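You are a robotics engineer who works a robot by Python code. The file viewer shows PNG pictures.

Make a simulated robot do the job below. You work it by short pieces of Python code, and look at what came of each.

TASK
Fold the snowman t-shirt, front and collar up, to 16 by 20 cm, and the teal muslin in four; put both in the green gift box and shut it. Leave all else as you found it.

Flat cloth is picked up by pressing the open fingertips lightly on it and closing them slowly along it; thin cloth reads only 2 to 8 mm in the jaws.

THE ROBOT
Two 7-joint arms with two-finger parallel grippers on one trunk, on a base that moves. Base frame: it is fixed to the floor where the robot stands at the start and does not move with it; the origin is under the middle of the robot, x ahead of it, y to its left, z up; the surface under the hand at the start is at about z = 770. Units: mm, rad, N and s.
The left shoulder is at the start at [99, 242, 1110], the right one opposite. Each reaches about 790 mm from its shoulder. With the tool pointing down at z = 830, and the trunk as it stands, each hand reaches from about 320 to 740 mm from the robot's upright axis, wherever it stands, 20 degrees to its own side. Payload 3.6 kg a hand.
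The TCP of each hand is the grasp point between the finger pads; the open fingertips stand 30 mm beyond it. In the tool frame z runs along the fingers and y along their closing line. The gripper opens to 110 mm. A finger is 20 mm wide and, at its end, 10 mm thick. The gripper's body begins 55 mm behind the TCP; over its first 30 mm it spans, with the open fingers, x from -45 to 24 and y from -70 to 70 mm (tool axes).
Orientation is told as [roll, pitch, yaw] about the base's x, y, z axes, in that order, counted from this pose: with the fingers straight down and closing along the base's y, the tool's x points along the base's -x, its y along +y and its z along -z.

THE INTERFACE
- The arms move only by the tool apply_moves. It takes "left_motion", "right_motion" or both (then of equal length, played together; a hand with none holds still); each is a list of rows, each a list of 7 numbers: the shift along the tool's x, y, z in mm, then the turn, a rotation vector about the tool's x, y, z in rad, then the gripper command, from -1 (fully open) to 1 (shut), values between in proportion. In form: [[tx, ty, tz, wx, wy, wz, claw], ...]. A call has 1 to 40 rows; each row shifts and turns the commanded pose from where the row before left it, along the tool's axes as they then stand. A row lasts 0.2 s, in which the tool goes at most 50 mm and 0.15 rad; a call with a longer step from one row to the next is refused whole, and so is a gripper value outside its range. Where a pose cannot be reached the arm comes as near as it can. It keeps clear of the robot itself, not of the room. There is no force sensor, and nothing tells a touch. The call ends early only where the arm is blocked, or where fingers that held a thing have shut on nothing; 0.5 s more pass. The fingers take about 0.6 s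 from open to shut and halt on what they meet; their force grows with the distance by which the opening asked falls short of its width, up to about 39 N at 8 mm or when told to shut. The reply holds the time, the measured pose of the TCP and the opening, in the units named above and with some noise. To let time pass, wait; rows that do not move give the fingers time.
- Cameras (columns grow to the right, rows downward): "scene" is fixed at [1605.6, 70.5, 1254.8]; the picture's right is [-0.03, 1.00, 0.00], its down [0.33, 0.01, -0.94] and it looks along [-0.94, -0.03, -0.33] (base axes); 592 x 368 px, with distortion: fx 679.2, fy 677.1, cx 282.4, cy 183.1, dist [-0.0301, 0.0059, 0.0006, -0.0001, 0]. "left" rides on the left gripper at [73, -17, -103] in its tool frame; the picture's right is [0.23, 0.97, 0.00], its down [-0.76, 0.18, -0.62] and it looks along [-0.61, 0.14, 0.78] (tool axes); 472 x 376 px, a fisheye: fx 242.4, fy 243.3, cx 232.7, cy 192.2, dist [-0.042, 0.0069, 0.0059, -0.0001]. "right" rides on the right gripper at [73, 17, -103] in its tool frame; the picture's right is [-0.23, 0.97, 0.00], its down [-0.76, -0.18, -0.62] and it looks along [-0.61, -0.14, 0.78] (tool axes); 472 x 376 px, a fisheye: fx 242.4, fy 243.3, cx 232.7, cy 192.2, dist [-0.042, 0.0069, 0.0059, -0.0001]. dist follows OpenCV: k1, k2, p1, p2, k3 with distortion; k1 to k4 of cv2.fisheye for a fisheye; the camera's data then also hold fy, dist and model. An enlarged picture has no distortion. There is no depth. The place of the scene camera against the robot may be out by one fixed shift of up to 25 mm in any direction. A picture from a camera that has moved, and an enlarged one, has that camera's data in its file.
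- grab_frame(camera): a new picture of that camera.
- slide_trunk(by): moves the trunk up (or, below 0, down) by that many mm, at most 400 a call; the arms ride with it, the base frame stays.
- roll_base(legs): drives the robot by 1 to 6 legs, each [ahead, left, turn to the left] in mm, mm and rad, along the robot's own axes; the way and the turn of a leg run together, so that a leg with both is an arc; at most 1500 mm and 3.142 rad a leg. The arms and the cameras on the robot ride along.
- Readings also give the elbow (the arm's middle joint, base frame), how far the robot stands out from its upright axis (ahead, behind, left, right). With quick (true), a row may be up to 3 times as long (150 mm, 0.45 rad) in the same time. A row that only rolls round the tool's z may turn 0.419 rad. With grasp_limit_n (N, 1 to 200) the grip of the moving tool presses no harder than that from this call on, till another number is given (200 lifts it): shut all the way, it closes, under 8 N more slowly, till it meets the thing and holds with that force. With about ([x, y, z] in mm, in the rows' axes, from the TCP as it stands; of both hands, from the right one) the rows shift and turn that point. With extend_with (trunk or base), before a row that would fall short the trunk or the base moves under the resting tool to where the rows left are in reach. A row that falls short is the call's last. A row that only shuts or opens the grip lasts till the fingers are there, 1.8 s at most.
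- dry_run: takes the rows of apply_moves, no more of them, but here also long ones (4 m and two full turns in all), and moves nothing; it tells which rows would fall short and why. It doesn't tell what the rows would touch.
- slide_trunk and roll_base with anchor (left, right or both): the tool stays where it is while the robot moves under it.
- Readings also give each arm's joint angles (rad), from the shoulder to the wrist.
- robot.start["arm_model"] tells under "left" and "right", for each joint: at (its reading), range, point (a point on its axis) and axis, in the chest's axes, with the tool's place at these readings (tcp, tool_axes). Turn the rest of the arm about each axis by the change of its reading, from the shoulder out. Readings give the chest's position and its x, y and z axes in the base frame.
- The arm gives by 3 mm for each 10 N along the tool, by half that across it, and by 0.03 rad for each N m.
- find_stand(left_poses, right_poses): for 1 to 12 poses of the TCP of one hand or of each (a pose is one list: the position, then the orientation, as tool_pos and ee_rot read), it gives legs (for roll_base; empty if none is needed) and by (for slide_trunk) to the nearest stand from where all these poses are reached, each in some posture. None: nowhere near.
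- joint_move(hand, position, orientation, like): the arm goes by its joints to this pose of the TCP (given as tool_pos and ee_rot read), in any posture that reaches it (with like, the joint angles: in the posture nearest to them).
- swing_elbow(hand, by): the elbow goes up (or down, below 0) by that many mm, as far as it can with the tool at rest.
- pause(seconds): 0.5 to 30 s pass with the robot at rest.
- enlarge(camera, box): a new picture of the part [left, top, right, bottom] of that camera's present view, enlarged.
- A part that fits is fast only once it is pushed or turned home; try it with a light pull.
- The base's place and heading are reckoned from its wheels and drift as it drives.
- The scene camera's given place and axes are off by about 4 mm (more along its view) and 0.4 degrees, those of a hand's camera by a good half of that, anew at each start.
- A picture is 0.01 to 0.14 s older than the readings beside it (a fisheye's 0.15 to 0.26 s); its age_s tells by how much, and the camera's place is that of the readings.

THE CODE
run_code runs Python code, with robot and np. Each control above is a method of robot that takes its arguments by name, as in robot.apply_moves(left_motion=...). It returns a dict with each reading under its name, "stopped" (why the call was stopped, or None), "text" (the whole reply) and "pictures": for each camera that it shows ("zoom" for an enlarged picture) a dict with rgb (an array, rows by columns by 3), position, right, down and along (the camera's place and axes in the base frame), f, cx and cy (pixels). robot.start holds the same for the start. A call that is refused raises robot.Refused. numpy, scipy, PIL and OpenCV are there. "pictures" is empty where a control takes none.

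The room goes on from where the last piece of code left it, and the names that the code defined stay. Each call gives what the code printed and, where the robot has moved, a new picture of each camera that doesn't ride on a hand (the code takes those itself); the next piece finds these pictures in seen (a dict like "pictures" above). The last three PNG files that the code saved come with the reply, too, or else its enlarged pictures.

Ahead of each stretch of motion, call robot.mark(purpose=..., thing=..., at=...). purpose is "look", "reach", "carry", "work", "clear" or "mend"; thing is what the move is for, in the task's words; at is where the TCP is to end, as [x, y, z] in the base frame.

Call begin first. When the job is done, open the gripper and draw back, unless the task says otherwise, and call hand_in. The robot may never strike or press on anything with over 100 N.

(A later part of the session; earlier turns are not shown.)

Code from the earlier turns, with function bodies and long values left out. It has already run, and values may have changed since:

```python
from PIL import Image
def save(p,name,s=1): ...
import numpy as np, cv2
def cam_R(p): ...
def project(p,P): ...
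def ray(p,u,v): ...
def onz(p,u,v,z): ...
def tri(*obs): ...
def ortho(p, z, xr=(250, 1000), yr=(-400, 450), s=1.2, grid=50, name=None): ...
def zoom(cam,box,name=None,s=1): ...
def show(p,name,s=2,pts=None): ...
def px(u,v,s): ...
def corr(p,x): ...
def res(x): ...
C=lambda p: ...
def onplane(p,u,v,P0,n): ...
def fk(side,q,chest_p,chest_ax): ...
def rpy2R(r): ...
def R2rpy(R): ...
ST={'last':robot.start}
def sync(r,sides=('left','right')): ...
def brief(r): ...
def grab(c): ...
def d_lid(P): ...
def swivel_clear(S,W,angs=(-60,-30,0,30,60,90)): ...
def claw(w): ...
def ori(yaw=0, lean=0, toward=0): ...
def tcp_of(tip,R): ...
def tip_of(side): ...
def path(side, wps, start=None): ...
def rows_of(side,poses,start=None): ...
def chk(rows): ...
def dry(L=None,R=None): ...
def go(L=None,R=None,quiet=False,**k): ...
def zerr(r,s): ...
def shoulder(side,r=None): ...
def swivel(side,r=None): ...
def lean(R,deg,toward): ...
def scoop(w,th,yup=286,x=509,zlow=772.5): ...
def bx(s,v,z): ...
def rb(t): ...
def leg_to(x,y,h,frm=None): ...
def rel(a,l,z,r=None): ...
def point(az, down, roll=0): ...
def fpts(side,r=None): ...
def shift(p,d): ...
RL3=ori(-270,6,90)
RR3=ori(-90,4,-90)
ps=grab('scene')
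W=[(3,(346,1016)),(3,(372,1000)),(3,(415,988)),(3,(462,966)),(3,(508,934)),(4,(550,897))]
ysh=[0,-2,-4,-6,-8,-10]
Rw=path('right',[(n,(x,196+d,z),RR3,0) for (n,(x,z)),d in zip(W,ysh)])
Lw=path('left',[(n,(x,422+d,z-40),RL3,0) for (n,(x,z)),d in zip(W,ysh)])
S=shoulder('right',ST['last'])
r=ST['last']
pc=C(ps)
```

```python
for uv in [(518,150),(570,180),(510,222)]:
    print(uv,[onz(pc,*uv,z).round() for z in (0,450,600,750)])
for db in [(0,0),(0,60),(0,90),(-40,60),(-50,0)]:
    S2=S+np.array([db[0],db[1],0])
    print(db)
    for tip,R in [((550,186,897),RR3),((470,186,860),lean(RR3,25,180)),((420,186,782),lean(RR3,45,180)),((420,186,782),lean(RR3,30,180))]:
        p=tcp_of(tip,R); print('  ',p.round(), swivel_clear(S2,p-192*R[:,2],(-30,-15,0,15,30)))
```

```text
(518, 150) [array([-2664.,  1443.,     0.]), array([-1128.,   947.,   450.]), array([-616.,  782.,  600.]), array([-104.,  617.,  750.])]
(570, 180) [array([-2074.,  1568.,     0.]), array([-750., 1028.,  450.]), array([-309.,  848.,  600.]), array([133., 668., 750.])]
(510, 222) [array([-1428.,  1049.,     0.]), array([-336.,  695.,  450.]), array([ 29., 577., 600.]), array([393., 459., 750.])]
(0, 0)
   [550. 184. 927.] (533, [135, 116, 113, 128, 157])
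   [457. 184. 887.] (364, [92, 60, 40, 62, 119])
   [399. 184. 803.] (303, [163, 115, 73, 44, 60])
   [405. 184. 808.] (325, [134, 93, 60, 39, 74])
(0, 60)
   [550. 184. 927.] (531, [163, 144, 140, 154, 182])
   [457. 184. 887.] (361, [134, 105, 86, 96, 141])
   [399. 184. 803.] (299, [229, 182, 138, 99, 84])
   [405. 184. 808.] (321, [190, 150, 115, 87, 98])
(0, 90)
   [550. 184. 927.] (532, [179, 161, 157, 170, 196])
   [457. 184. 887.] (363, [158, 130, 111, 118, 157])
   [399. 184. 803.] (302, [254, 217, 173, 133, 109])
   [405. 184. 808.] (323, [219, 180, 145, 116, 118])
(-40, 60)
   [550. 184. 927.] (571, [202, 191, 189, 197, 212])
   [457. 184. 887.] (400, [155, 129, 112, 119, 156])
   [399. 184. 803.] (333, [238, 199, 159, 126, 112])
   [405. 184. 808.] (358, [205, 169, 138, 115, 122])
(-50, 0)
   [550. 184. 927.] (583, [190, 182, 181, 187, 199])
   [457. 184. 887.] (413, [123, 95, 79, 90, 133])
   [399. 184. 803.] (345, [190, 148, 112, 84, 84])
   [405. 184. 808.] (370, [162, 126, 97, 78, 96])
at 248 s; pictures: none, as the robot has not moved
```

```python
robot.mark(purpose='work',thing='teal muslin (stand clear of the lid for the fold)',at=[350,194,1085])
leg=leg_to(-74,445,-0.097); print(leg)
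r=robot.roll_base(legs=[leg],anchor='both'); brief(r); print(r['text'][:300])
print(swivel('right'))
```

```text
[-25.130558349836175, 72.4065262046556, 0.0]
t 250.8 stopped None base [-72.3, 442.1, -0.098] chest [21.2, 455.3, 1117.7]
  left [350.5, 423.4, 1044.6] [0.0, 0.106, 1.574] open 1.9 elbow [362.0, 693.8, 1137.0] err [ 0.5 -1.7 -0.2]
     q [1.845, 0.246, -1.22, 1.887, 2.539, -2.285, -2.112]
  right [351.1, 191.8, 1084.6] [0.0, 0.075, -1.569] open 1.9 elbow [126.0, -43.9, 1272.9] err [ 1.1 -2.1 -0.3]
     q [2.705, 0.88, -2.157, 2.012, -1.485, 1.719, -1.257]
time_s: 250.8
left_tool_pos: [350.5, 423.4, 1044.6]
left_ee_rot: [0.0, 0.106, 1.574]
left_opening: 1.9
left_joint angles: [1.845, 0.246, -1.22, 1.887, 2.539, -2.285, -2.112]
left_elbow: [362.0, 693.8, 1137.0]
right_tool_pos: [351.1, 191.8, 1084.6]
right_ee_rot: [0.0, 0.075, -1.569]
right_opening: 1.
(21, 247)
at 251 s; pictures: scene
```

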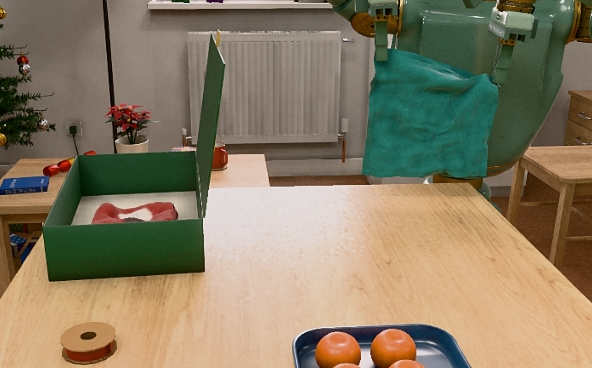

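```python
if dry(Lw,Rw):
    robot.mark(purpose='work',thing='teal muslin',at=[550,184,927])
    r=go(Lw,Rw); print(swivel('right'))
    z1=zoom('scene',[330,110,530,260]); show(z1,'z1.png',2)
    pl=grab('left'); pr=grab('right'); show(pl,'l.png',2); show(pr,'r.png',2)
```

```text
L (np.float64(19.5), np.float64(0.0), 19)
R (np.float64(19.5), np.float64(0.0), 19)
left hand would fall short: row 19 (row 19: joint 7 at its end (1 is at the shoulder); short by 5.0 mm and 0.0 rad; another posture of the arm reaches the last pose; with extend_with the robot looks for a place from which the rows are in reach)
at 251 s; pictures: scene
```

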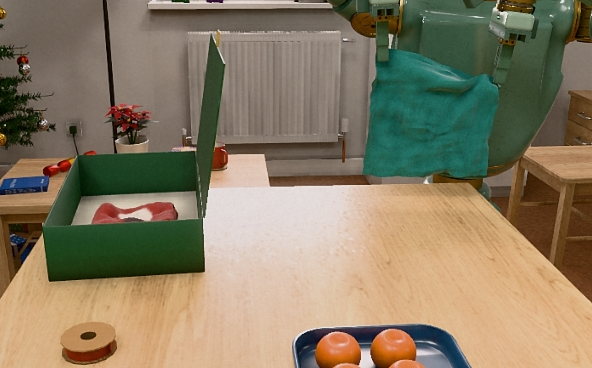

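```python
W=[(3,(342,1016)),(3,(366,1000)),(3,(410,988)),(3,(457,966)),(3,(502,934)),(4,(542,899))]
Rw=path('right',[(n,(x,196+d,z),RR3,0) for (n,(x,z)),d in zip(W,ysh)])
Lw=path('left',[(n,(x,422+d,z-40),ori(-270+i*1.2,6,90),0) for i,((n,(x,z)),d) in enumerate(zip(W,ysh))])
if dry(Lw,Rw):
    robot.mark(purpose='work',thing='teal muslin',at=[542,184,929])
    r=go(Lw,Rw); print(swivel('right'))
    z1=zoom('scene',[330,110,530,260]); show(z1,'z1.png',2)
    pl=grab('left'); pr=grab('right'); show(pl,'l.png',2); show(pr,'r.png',2)
```

```text
L (np.float64(19.3), np.float64(0.007), 19)
R (np.float64(19.3), np.float64(0.0), 19)
every row is in reach
t 256.3 stopped None base [-72.3, 442.1, -0.098] chest [21.8, 455.3, 1117.3]
  left [542.4, 415.3, 889.0] [0.01, 0.105, 1.679] open 1.9 elbow [346.0, 632.1, 1015.9] err [0.4 0.2 0.2]
     q [1.435, 0.035, -0.99, 1.087, 1.801, -2.224, -2.85]
  right [543.0, 185.2, 927.6] [-0.002, 0.077, -1.572] open 1.9 elbow [267.9, 41.1, 1177.9] err [ 1.   1.3 -1.3]
     q [2.08, 0.494, -2.096, 1.204, -1.541, 1.503, -1.534]
(24, 183)
at 256 s; pictures: scene, z1.png, l.png, r.png
```

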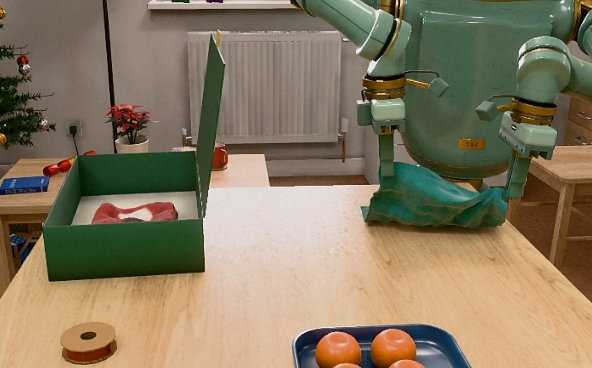

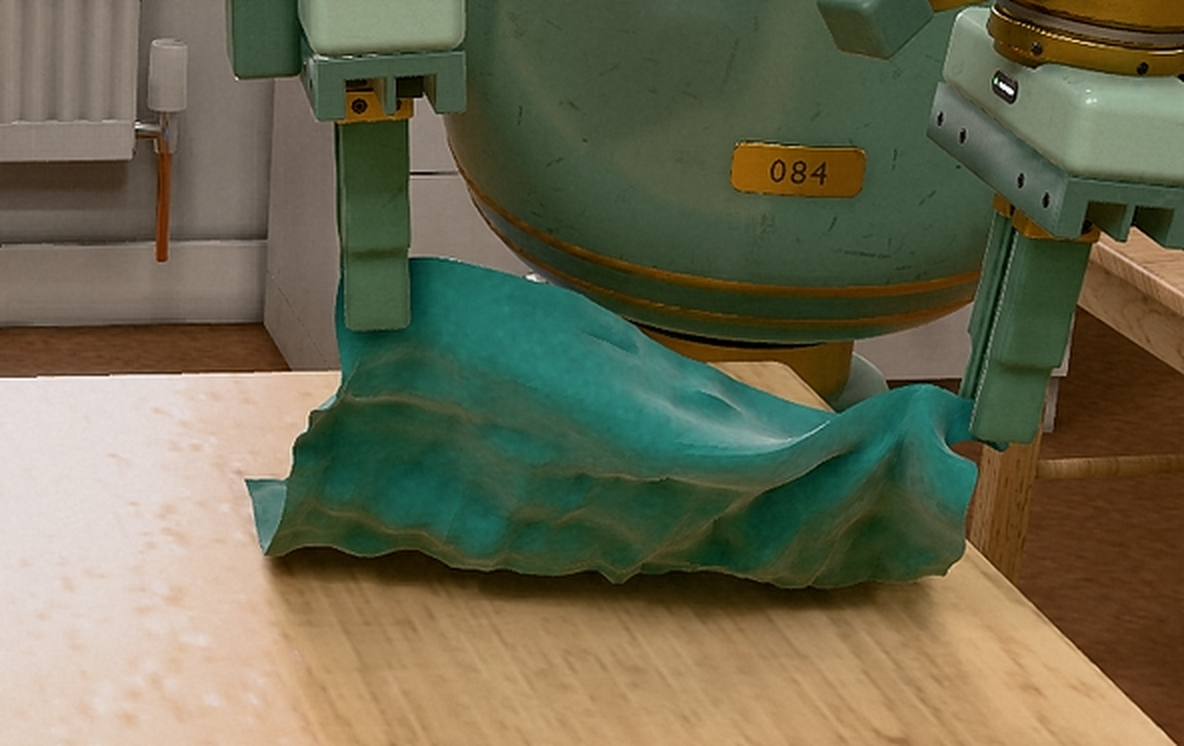

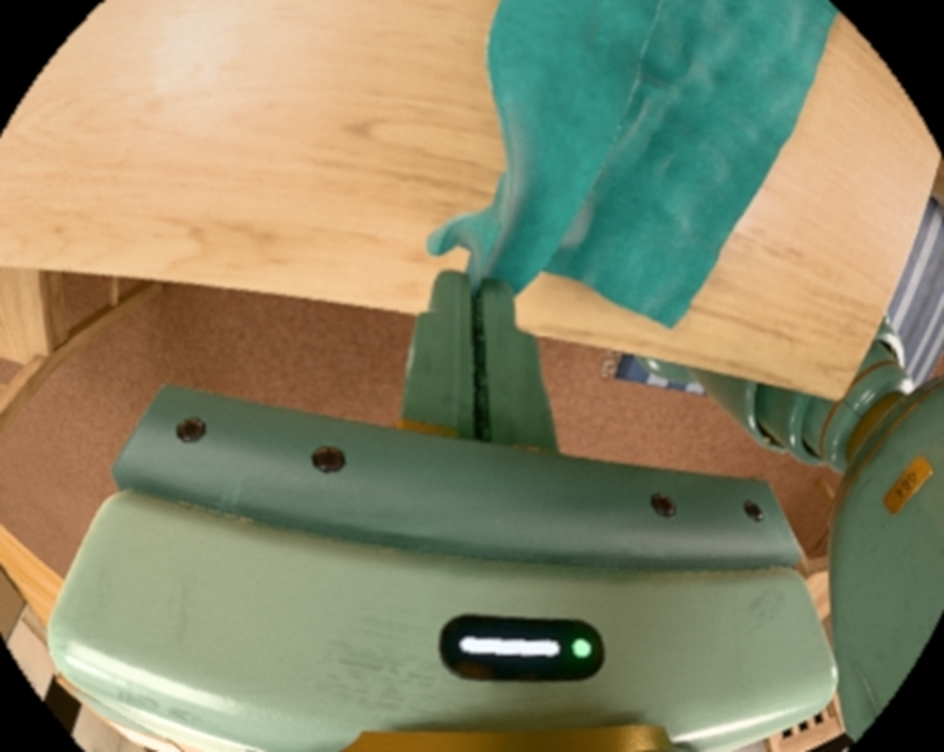

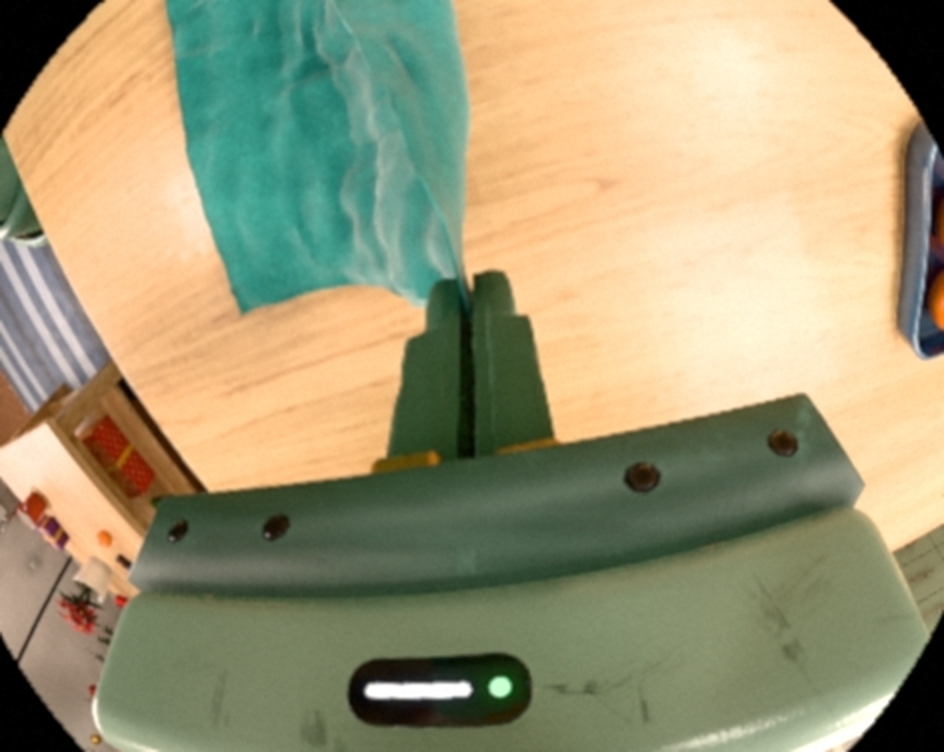

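```python
print('right cam corner', onz(pr,*px(243,313,2),772).round(1), 'edge', [onz(pr,*px(u,v,2),772).round(1) for u,v in [(190,155),(168,0),(350,284)]])
print('left cam corner', onz(pl,*px(673,326,2),772).round(1), 'edge', [onz(pl,*px(u,v,2),772).round(1) for u,v in [(795,135),(836,8),(550,273)]])
print('scene', onz(C(z1),*px(246,480,2),772).round(1), onz(C(z1),*px(268,556,2),772).round(1))
a=ortho(pl,772,(300,650),(100,480),2,name='a.png'); b=ortho(pr,772,(300,650),(100,480),2,name='b.png')
z2=zoom('left',[190,60,310,180]); show(z2,'z2.png',2)
```

```text
right cam corner [383.5 162.8 772. ] edge [array([389.5, 273.8, 772. ]), array([404.9, 378.3, 772. ]), array([462.5, 161.8, 772. ])]
left cam corner [413.5 418.3 772. ] edge [array([393.9, 283.5, 772. ]), array([396.9, 192.1, 772. ]), array([493.2, 415.9, 772. ])]
scene [380.9 169.7 772. ] [458.3 172.4 772. ]
at 256 s; pictures: a.png, b.png, z2.png
```

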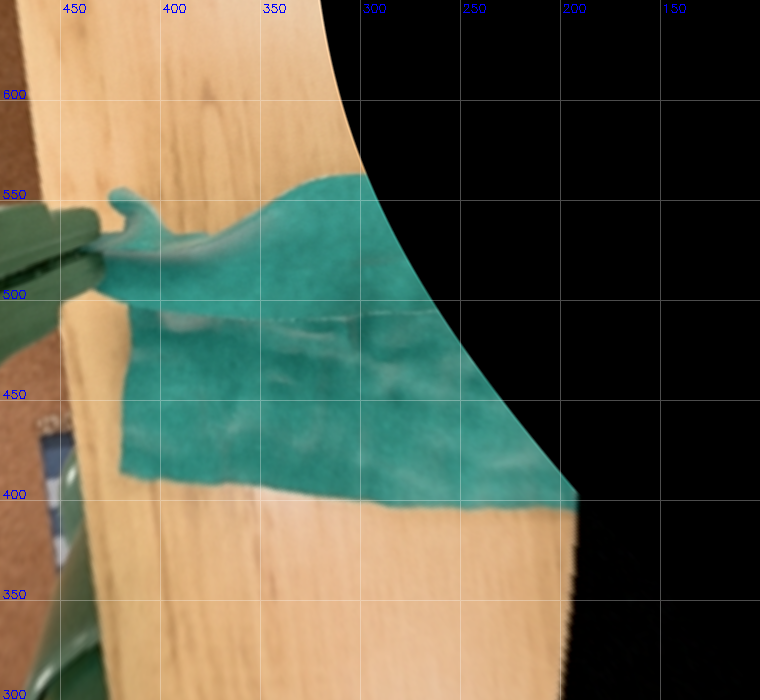

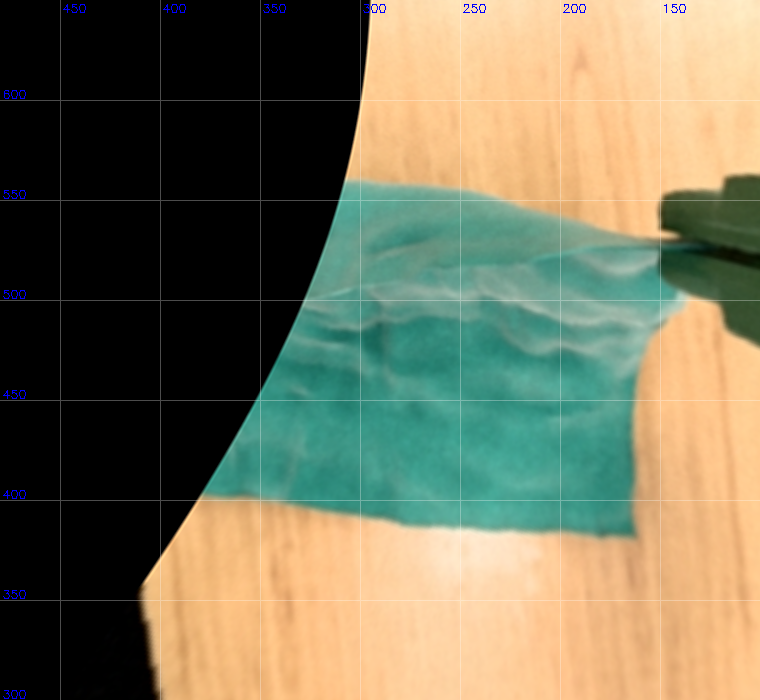

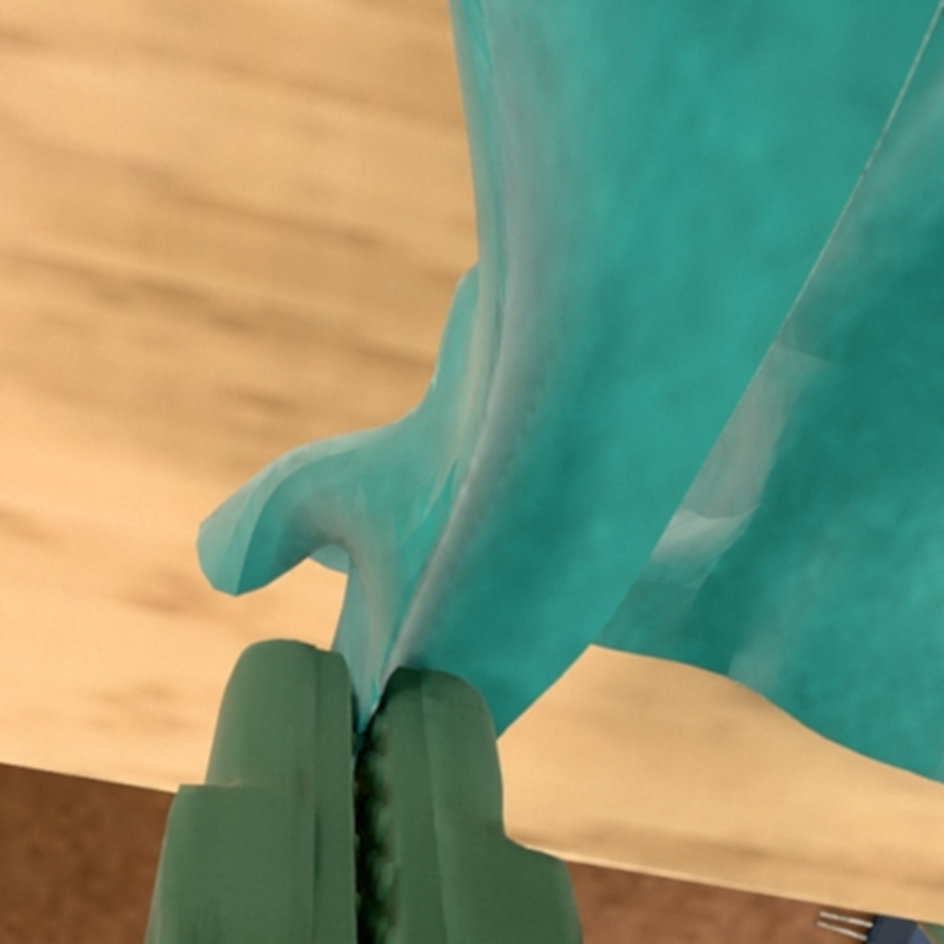

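```python
print('top edge near left pinch',[onz(z2,*px(u,v,2),z).round() for (u,v),z in [((500,735),852),((592,645),850),((780,340),850)]], tip_of('left'))
Rb=ori(-96,3,-96)
Rw=path('right',[(3,(514,184,880),lean(ori(-92,4,-92),8,178),0),(3,(480,182,865),lean(ori(-94,3,-94),20,176),0),(3,(446,180,843),lean(Rb,31,174),0),(3,(421,179,815),lean(Rb,40,174),0),(3,(409,178,792),lean(Rb,44,174),0)])
Lb=ori(-272,4,88)
Lw=path('left',[(3,(528,412,851),ori(-266,6,90),0),(3,(504,413,842),ori(-268,5,90),0),(3,(475,413,826),ori(-270,5,90),0),(3,(451,414,805),Lb,0),(3,(438,414,786),Lb,0)])
for k in (5,8,11,14):
    p,R,g=Rw[k]; print(p.round(), swivel_clear(shoulder('right',ST['last']),p-192*R[:,2],(-15,0,15,30,45)))
if dry(Lw,Rw):
    robot.mark(purpose='work',thing='teal muslin (first fold)',at=list(Rw[-1][0].round()))
    r=go(Lw,Rw); print(swivel('right'))
    z1=zoom('scene',[330,130,530,260]); show(z1,'z1.png',2)
    pl=grab('left'); pr=grab('right'); show(pl,'l.png',2); show(pr,'r.png',2)
```

```text
top edge near left pinch [array([527., 407., 852.]), array([521., 396., 850.]), array([517., 366., 850.])] [542. 412. 859.]
[470. 181. 893.] (403, [117, 101, 115, 157, 210])
[430. 180. 869.] (338, [139, 116, 110, 143, 195])
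[402. 179. 838.] (303, [172, 138, 111, 120, 164])
[388. 179. 814.] (298, [193, 152, 116, 106, 141])
L (np.float64(11.5), np.float64(0.013), 15)
R (np.float64(15.8), np.float64(0.071), 15)
right hand would fall short: row 12, 13, 14, 15 (row 12: joint 5 at its end (1 is at the shoulder); short by 13.0 mm and 0.052 rad; another posture of the arm reaches the last pose; with extend_with the robot looks for a place from which the rows are in reach)
at 256 s; pictures: scene
```

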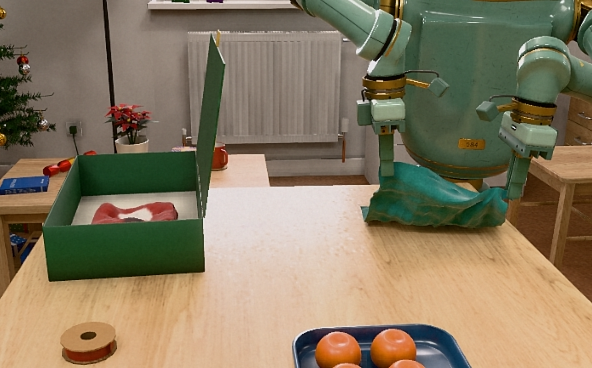

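```python
print([ (j['range']) for j in robot.start['arm_model']['right']['joints']] if 'joints' in robot.start['arm_model']['right'] else robot.start['arm_model']['right'])
def mk(l):
    return path('right',[(3,(514,184,880),lean(ori(-92,4,-92),l*.18,178),0),(3,(480,182,865),lean(ori(-94,3,-94),l*.45,176),0),(3,(446,180,843),lean(Rb,l*.7,174),0),(3,(421,179,815),lean(Rb,l*.9,174),0),(3,(408,178,790),lean(Rb,l,174),0)])
for l in (38,33,28,22):
    Rw=mk(l); print(l); ok=dry(Lw,Rw+[])
```

```text
{'at': [2.01132, 0.28571, -1.47027, 1.94412, -2.00346, 2.01167, -2.12441], 'range': [[-1.15192, 2.96706], [-0.40143, 2.56563], [-2.56563, 2.56563], [0.03491, 2.51327], [-2.86234, 2.86234], [-2.86234, 2.86234], [-3.00197, 3.00197]], 'point': [[3.1, -184.5, -7.0], [3.3, -252.5, -7.6], [84.0, -279.1, 31.7], [278.1, -313.3, 130.1], [292.4, -219.5, 148.8], [268.2, -25.5, 159.4], [282.2, -24.7, 106.2]], 'axis': [[0.0023, -1.0, -0.0095], [0.441, 0.0095, -0.8974], [0.8617, -0.2839, 0.4205], [-0.464, -0.1057, 0.8795], [-0.1232, 0.9909, 0.0541], [-0.5828, 0.4685, -0.664], [0.2546, 0.014, -0.9669]], 'slides': [False, False, False, False, False, False, False], 'tcp': [316.6, -22.8, -24.3], 'tool_axes': [[-0.967, 0.0085, -0.2545], [0.0046, 0.9999, 0.0157], [0.2546, 0.014, -0.9669]]}
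38
L (np.float64(11.5), np.float64(0.013), 15)
R (np.float64(15.5), np.float64(0.061), 15)
right hand would fall short: row 13, 14, 15 (row 13: joint 5 at its end (1 is at the shoulder); short by 5.0 mm and 0.017 rad; another posture of the arm reaches the last pose; with extend_with the robot looks for a place from which the rows are in reach)
33
L (np.float64(11.5), np.float64(0.013), 15)
R (np.float64(15.3), np.float64(0.054), 15)
every row is in reach
28
L (np.float64(11.5), np.float64(0.013), 15)
R (np.float64(15.1), np.float64(0.046), 15)
every row is in reach
22
L (np.float64(11.5), np.float64(0.013), 15)
R (np.float64(14.8), np.float64(0.037), 15)
every row is in reach
at 256 s; pictures: scene
```

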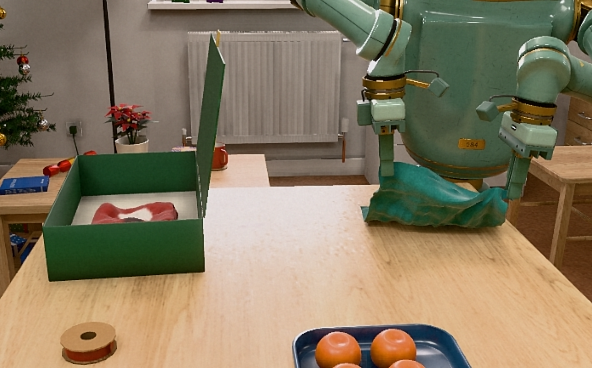

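```python
Rw=mk(28)
robot.mark(purpose='work',thing='teal muslin (first fold)',at=[float(v) for v in Rw[-1][0].round()])
r=go(Lw,Rw); print(swivel('right'))
z1=zoom('scene',[330,130,530,260]); show(z1,'z1.png',2)
pl=grab('left'); pr=grab('right'); show(pl,'l.png',2); show(pr,'r.png',2)
```

```text
t 260.6 stopped None base [-72.3, 442.1, -0.098] chest [21.4, 455.0, 1118.1]
  left [438.6, 415.3, 816.0] [-0.002, 0.075, 1.543] open 1.9 elbow [316.0, 672.9, 945.9] err [ 0.5 -0.8  0.1]
     q [1.194, 0.162, -1.114, 1.55, 1.756, -2.239, -2.681]
  right [394.5, 179.7, 815.3] [0.487, 0.054, -1.646] open 1.9 elbow [182.0, -63.0, 1126.0] err [ 0.7  1.8 -1.2]
     q [1.957, 0.935, -2.269, 2.218, -2.733, 1.1, -0.232]
(20, 125)
at 261 s; pictures: scene, z1.png, l.png, r.png
```

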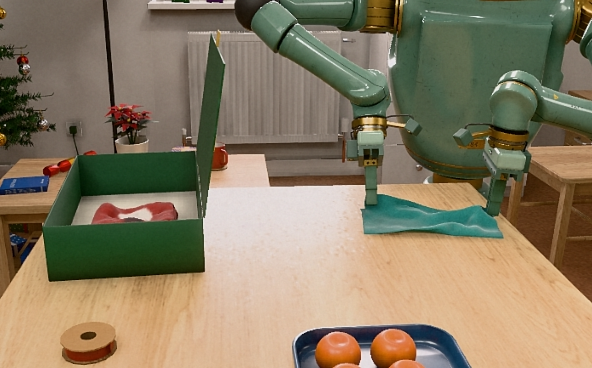

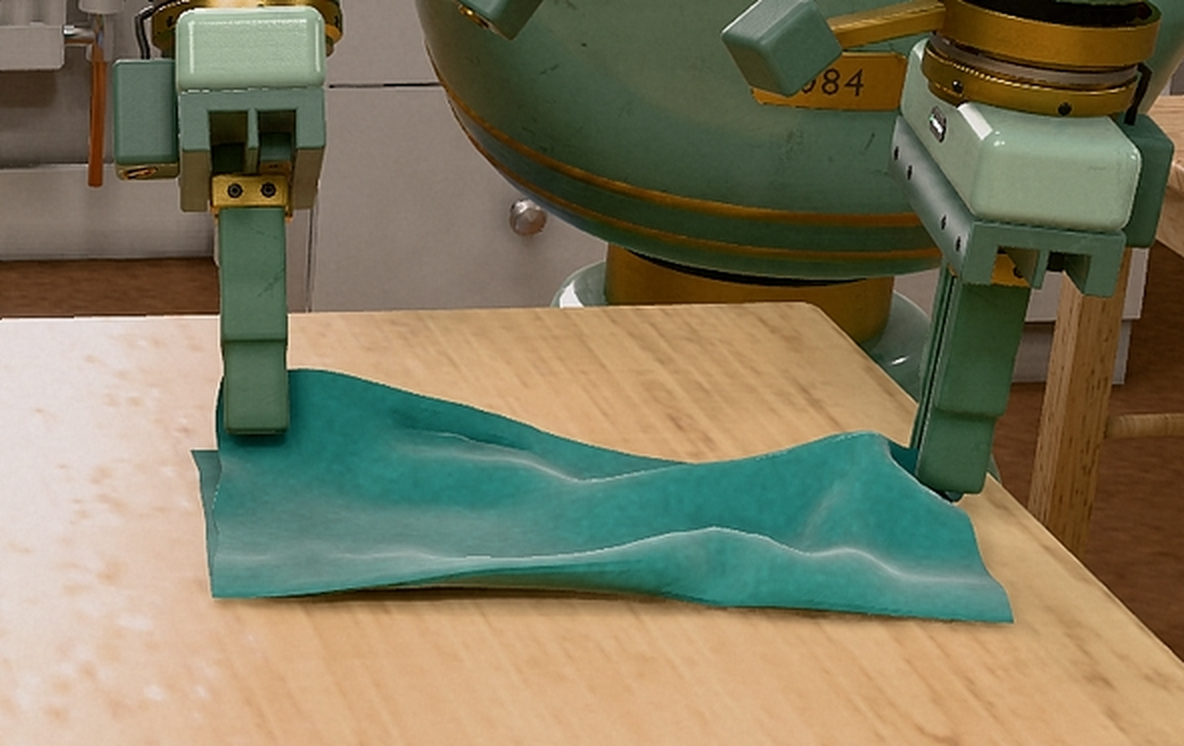

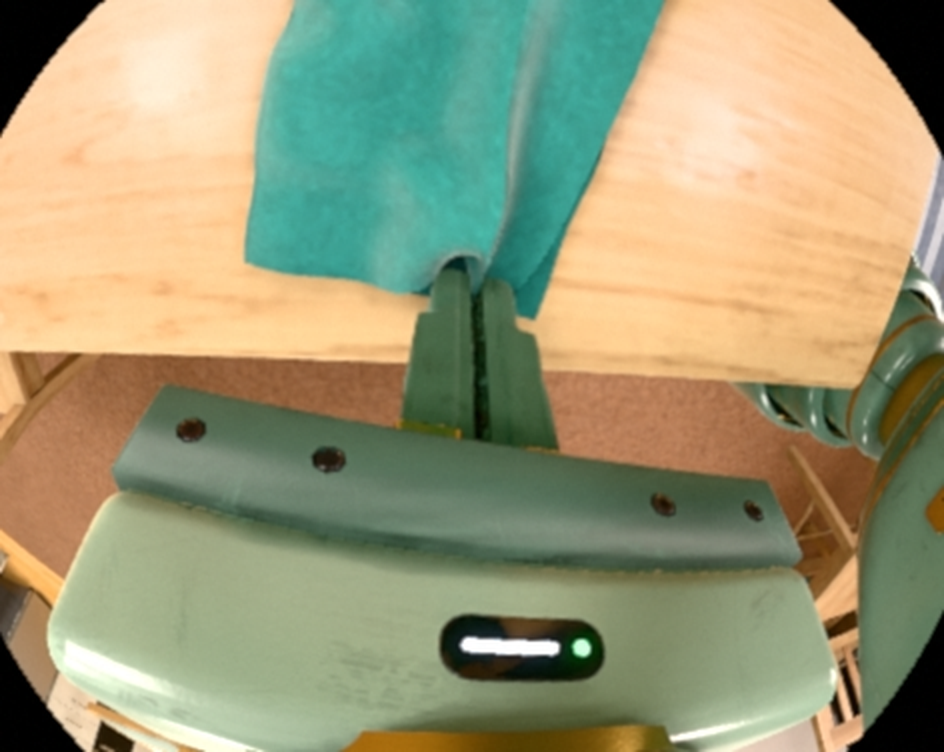

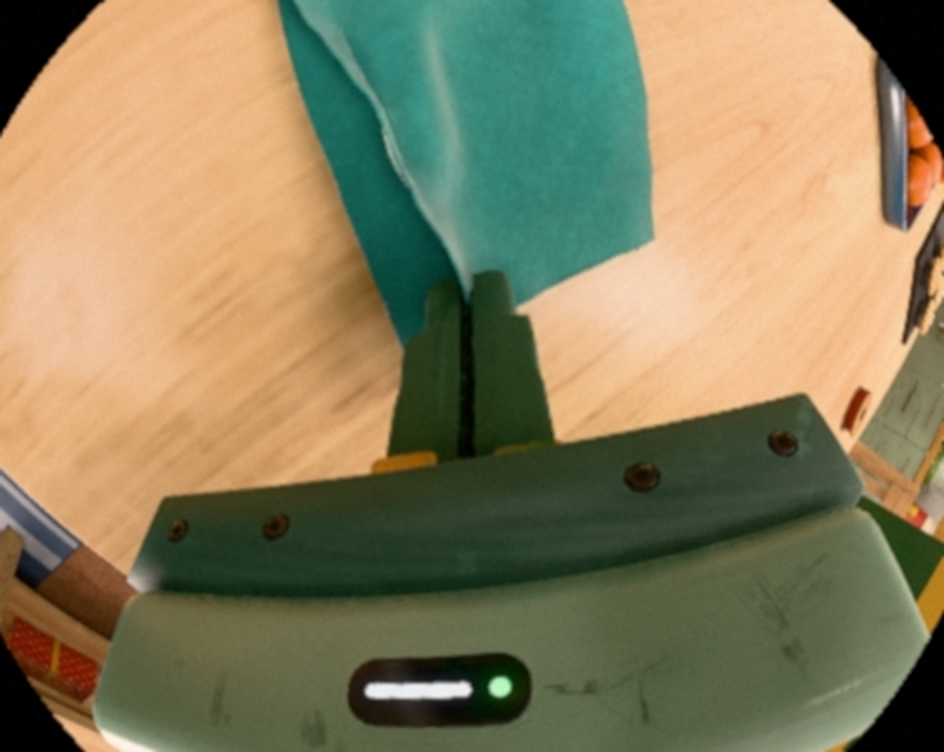

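```python
print('R: fold corner',onz(pr,*px(654,238,2),773).round(1),'bottom corner',onz(pr,*px(403,345,2),772).round(1))
print('L: fold corner',onz(pl,*px(246,262,2),773).round(1),'bottom corner',onz(pl,*px(535,319,2),772).round(1))
a=ortho(pl,773,(350,580),(140,450),3,name='a.png',grid=25); b=ortho(pr,773,(350,580),(140,450),3,name='b.png',grid=25)
z2=zoom('left',[190,70,310,190]); show(z2,'z2.png',2)
```

```text
R: fold corner [507.7 158.1 773. ] bottom corner [387.2 170.2 772. ]
L: fold corner [515.7 414.5 773. ] bottom corner [411.9 419.4 772. ]
at 261 s; pictures: a.png, b.png, z2.png
```

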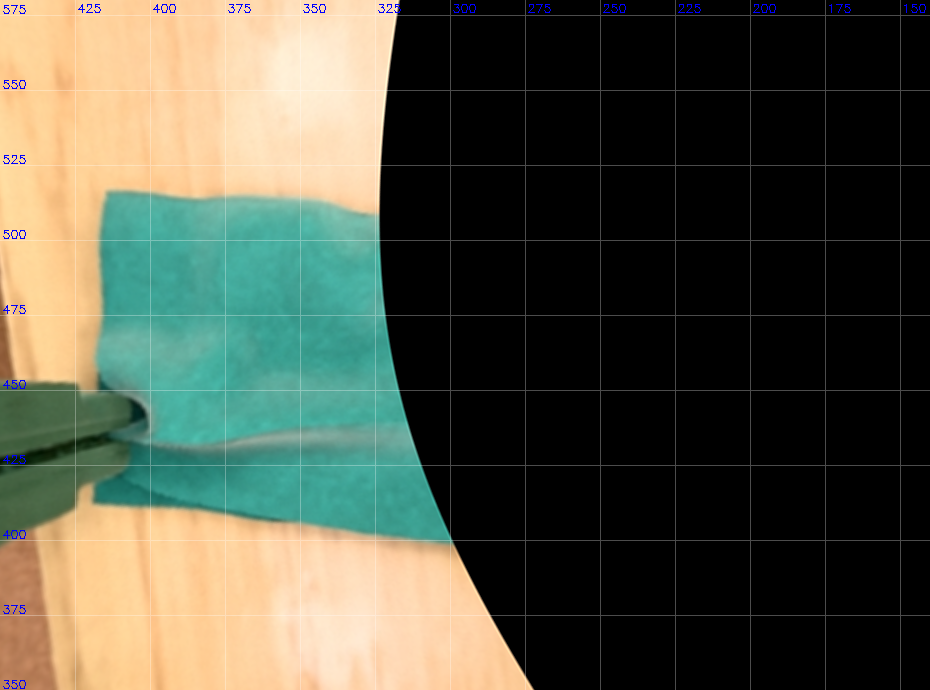

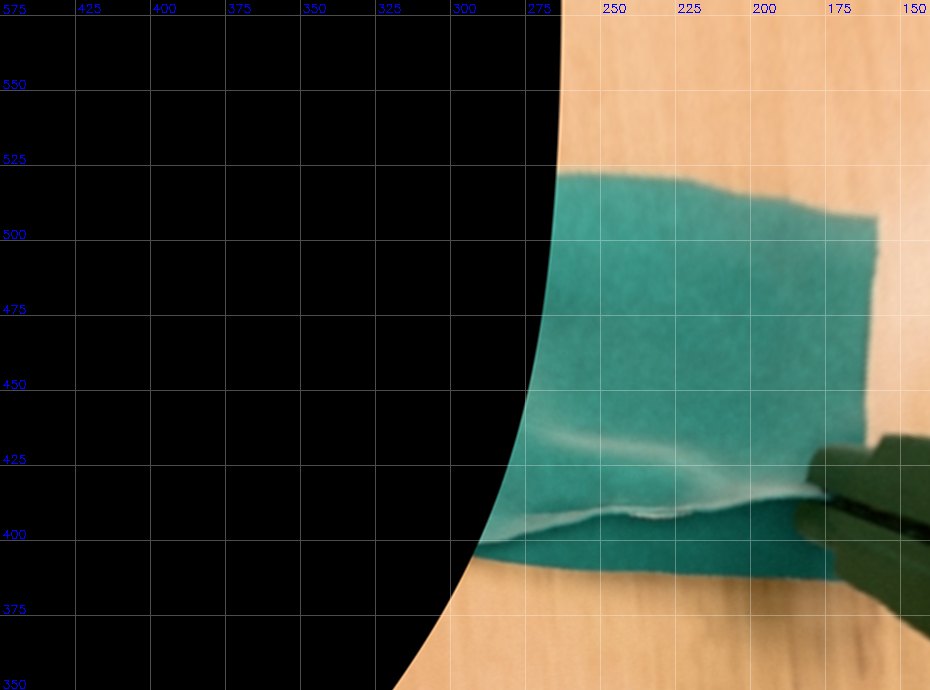

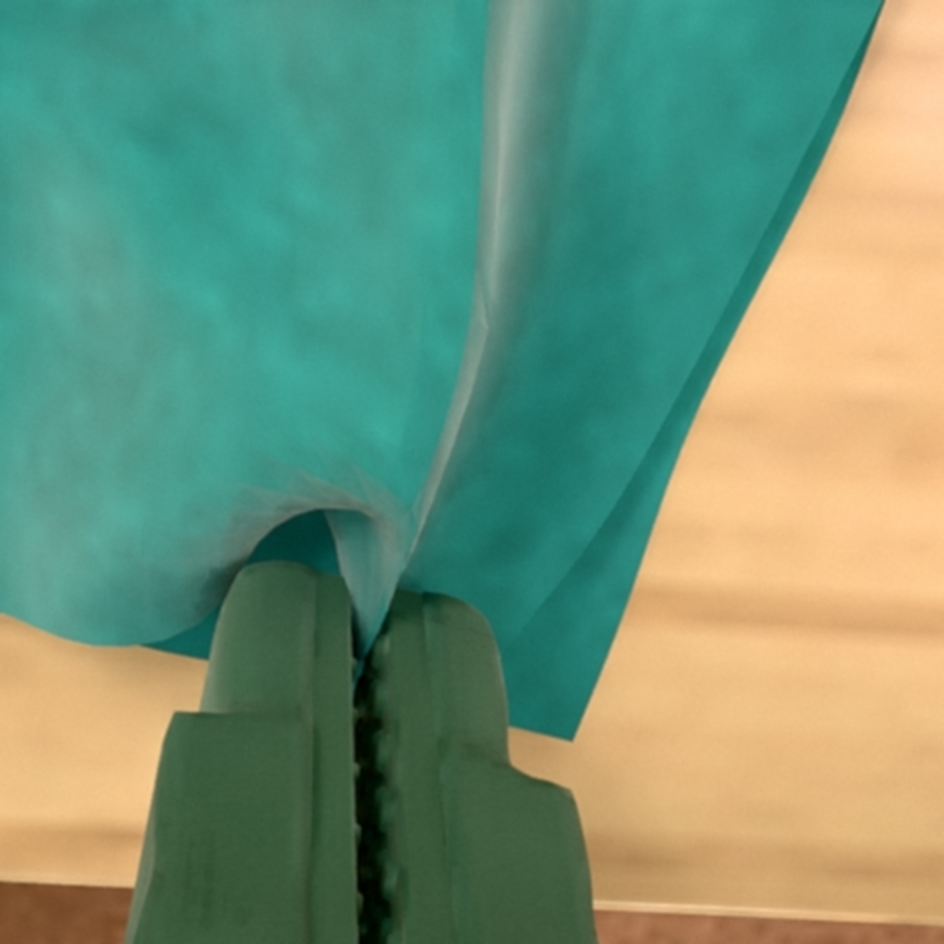

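```python
Lw=path('left',[(3,(462,408,812),None,0),(3,(488,400,822),None,0),(2,(486,403,802),None,0),(3,(474,407,783),None,0)])
Rw=path('right',[(11,(407,178,784),None,0)])
if dry(Lw,Rw):
    robot.mark(purpose='work',thing='teal muslin (even out the first fold)',at=[474,409,813])
    r=go(Lw,Rw,quiet=True)
    z1=zoom('scene',[330,130,530,260]); show(z1,'z1.png',2)
    pl=grab('left'); pr=grab('right')
    a=ortho(pl,773,(350,580),(140,450),3,grid=25); b=ortho(pr,773,(350,580),(140,450),3,grid=25)
    Image.fromarray(np.where(a.sum(2,keepdims=True)>330,a,np.maximum(a,b))).save('a.png')
    z2=zoom('left',[160,50,330,200]); show(z2,'z2.png',2)
```

```text
L (np.float64(13.4), np.float64(0.0), 11)
R (np.float64(0.6), np.float64(0.0), 11)
every row is in reach
at 263 s; pictures: scene, z1.png, a.png, z2.png
```

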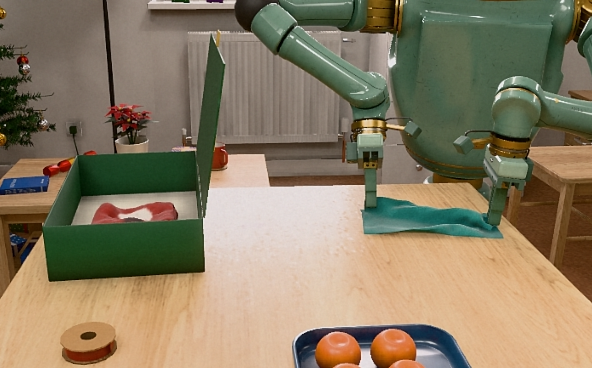

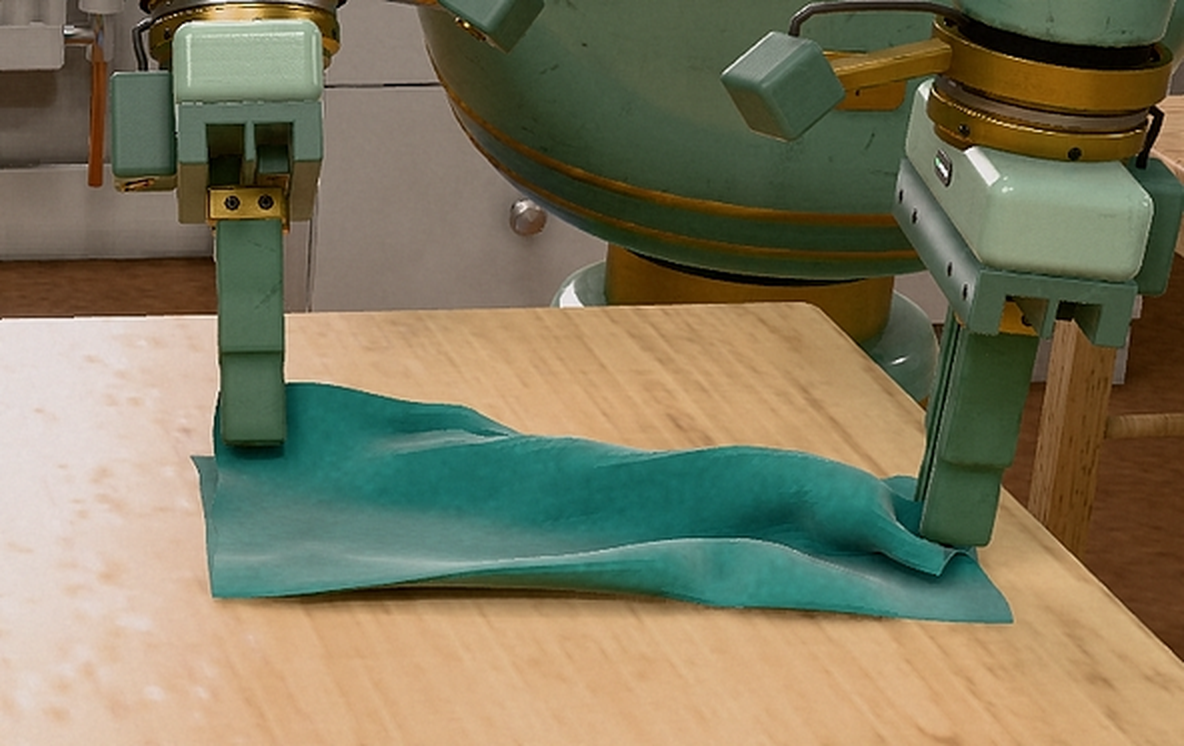

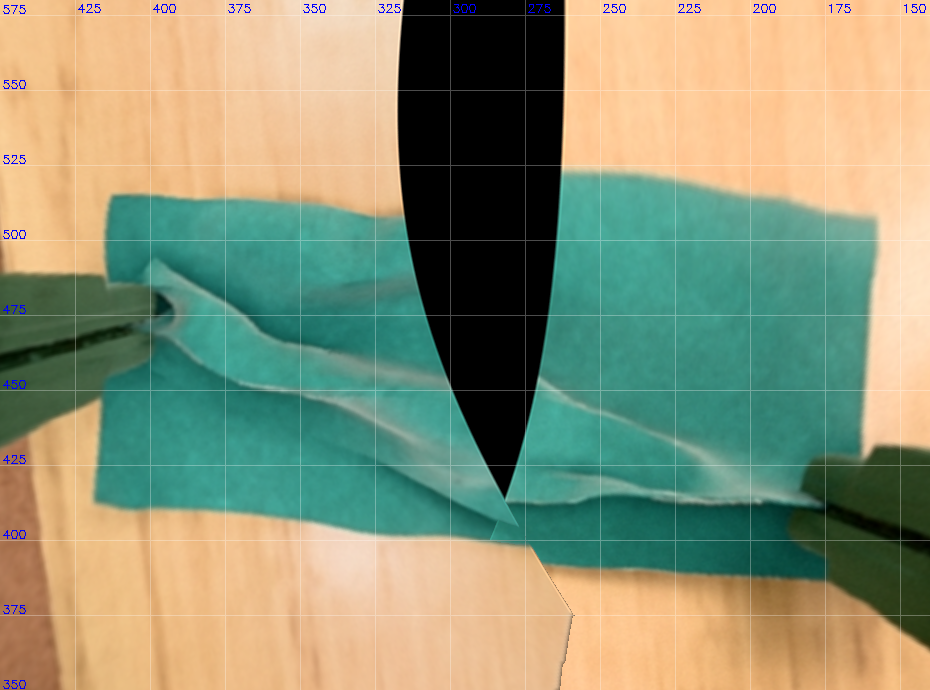

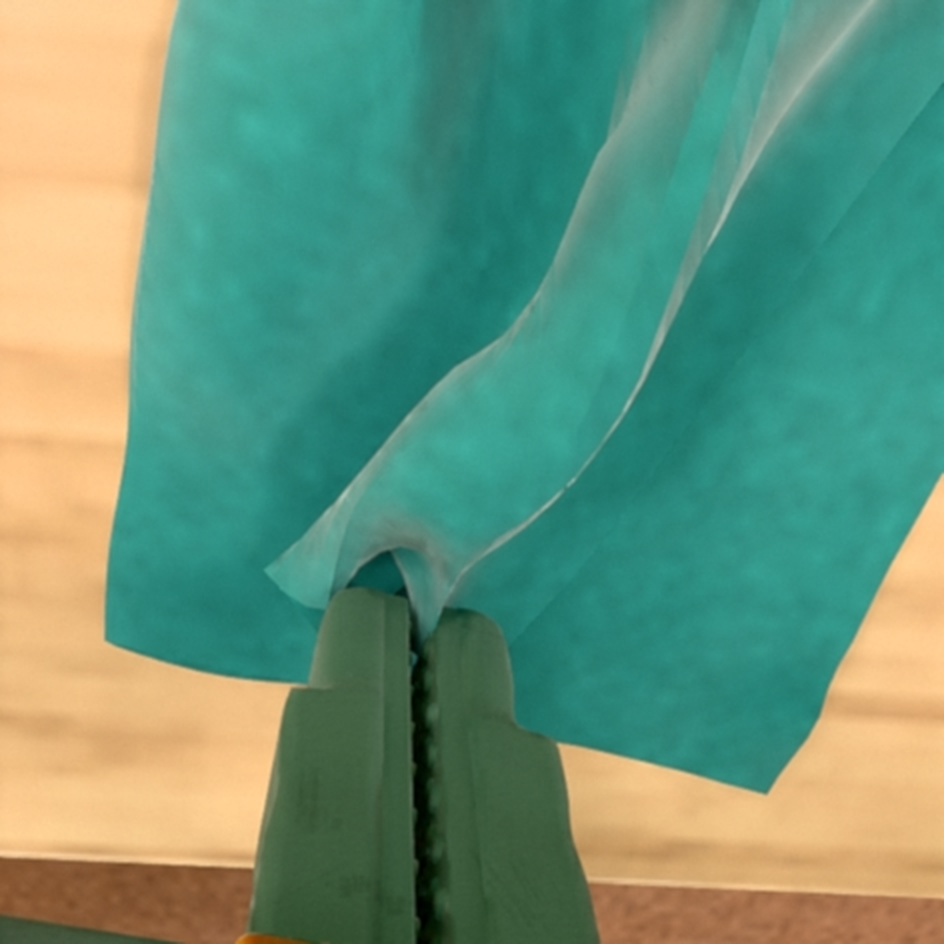

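```python
Rw=path('right',[(3,(425,179,825),lean(Rb,24,174),0),(3,(465,182,860),lean(ori(-94,3,-94),15,176),0),(3,(500,185,873),lean(ori(-92,4,-92),8,178),0),(2,(512,186,873),lean(ori(-92,4,-92),5,178),0)])
Lw=path('left',[(3,(490,406,825),ori(-270,5,90),0),(3,(520,408,848),ori(-265,5,90),0),(3,(550,410,838),ori(-260,5,90),0),(2,(565,410,821),ori(-257,5,90),0)])
if dry(Lw,Rw):
    robot.mark(purpose='mend',thing='teal muslin (open the pleat in the first fold)',at=[565,413,851])
    r=go(Lw,Rw)
    z1=zoom('scene',[330,130,530,260]); show(z1,'z1.png',2)
    pl=grab('left'); pr=grab('right')
    a=ortho(pl,773,(350,610),(140,450),3,grid=25,name='a.png')
    z2=zoom('left',[160,50,330,200]); show(z2,'z2.png',2)
```

```text
L (np.float64(16.8), np.float64(0.029), 11)
R (np.float64(20.8), np.float64(0.054), 11)
every row is in reach
t 266.4 stopped None base [-72.3, 442.1, -0.098] chest [21.3, 455.0, 1118.4]
  left [565.6, 412.0, 850.8] [0.012, 0.089, 1.798] open 1.9 elbow [336.9, 604.1, 1008.8] err [ 0.6 -0.6 -0.1]
     q [1.398, -0.061, -0.918, 0.86, 1.571, -2.093, -2.958]
  right [509.7, 186.0, 902.0] [0.091, 0.079, -1.599] open 1.9 elbow [244.1, 5.0, 1175.1] err [ 0.4  2.  -0.8]
     q [2.089, 0.63, -2.107, 1.506, -1.649, 1.297, -1.239]
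at 266 s; pictures: scene, z1.png, a.png, z2.png
```

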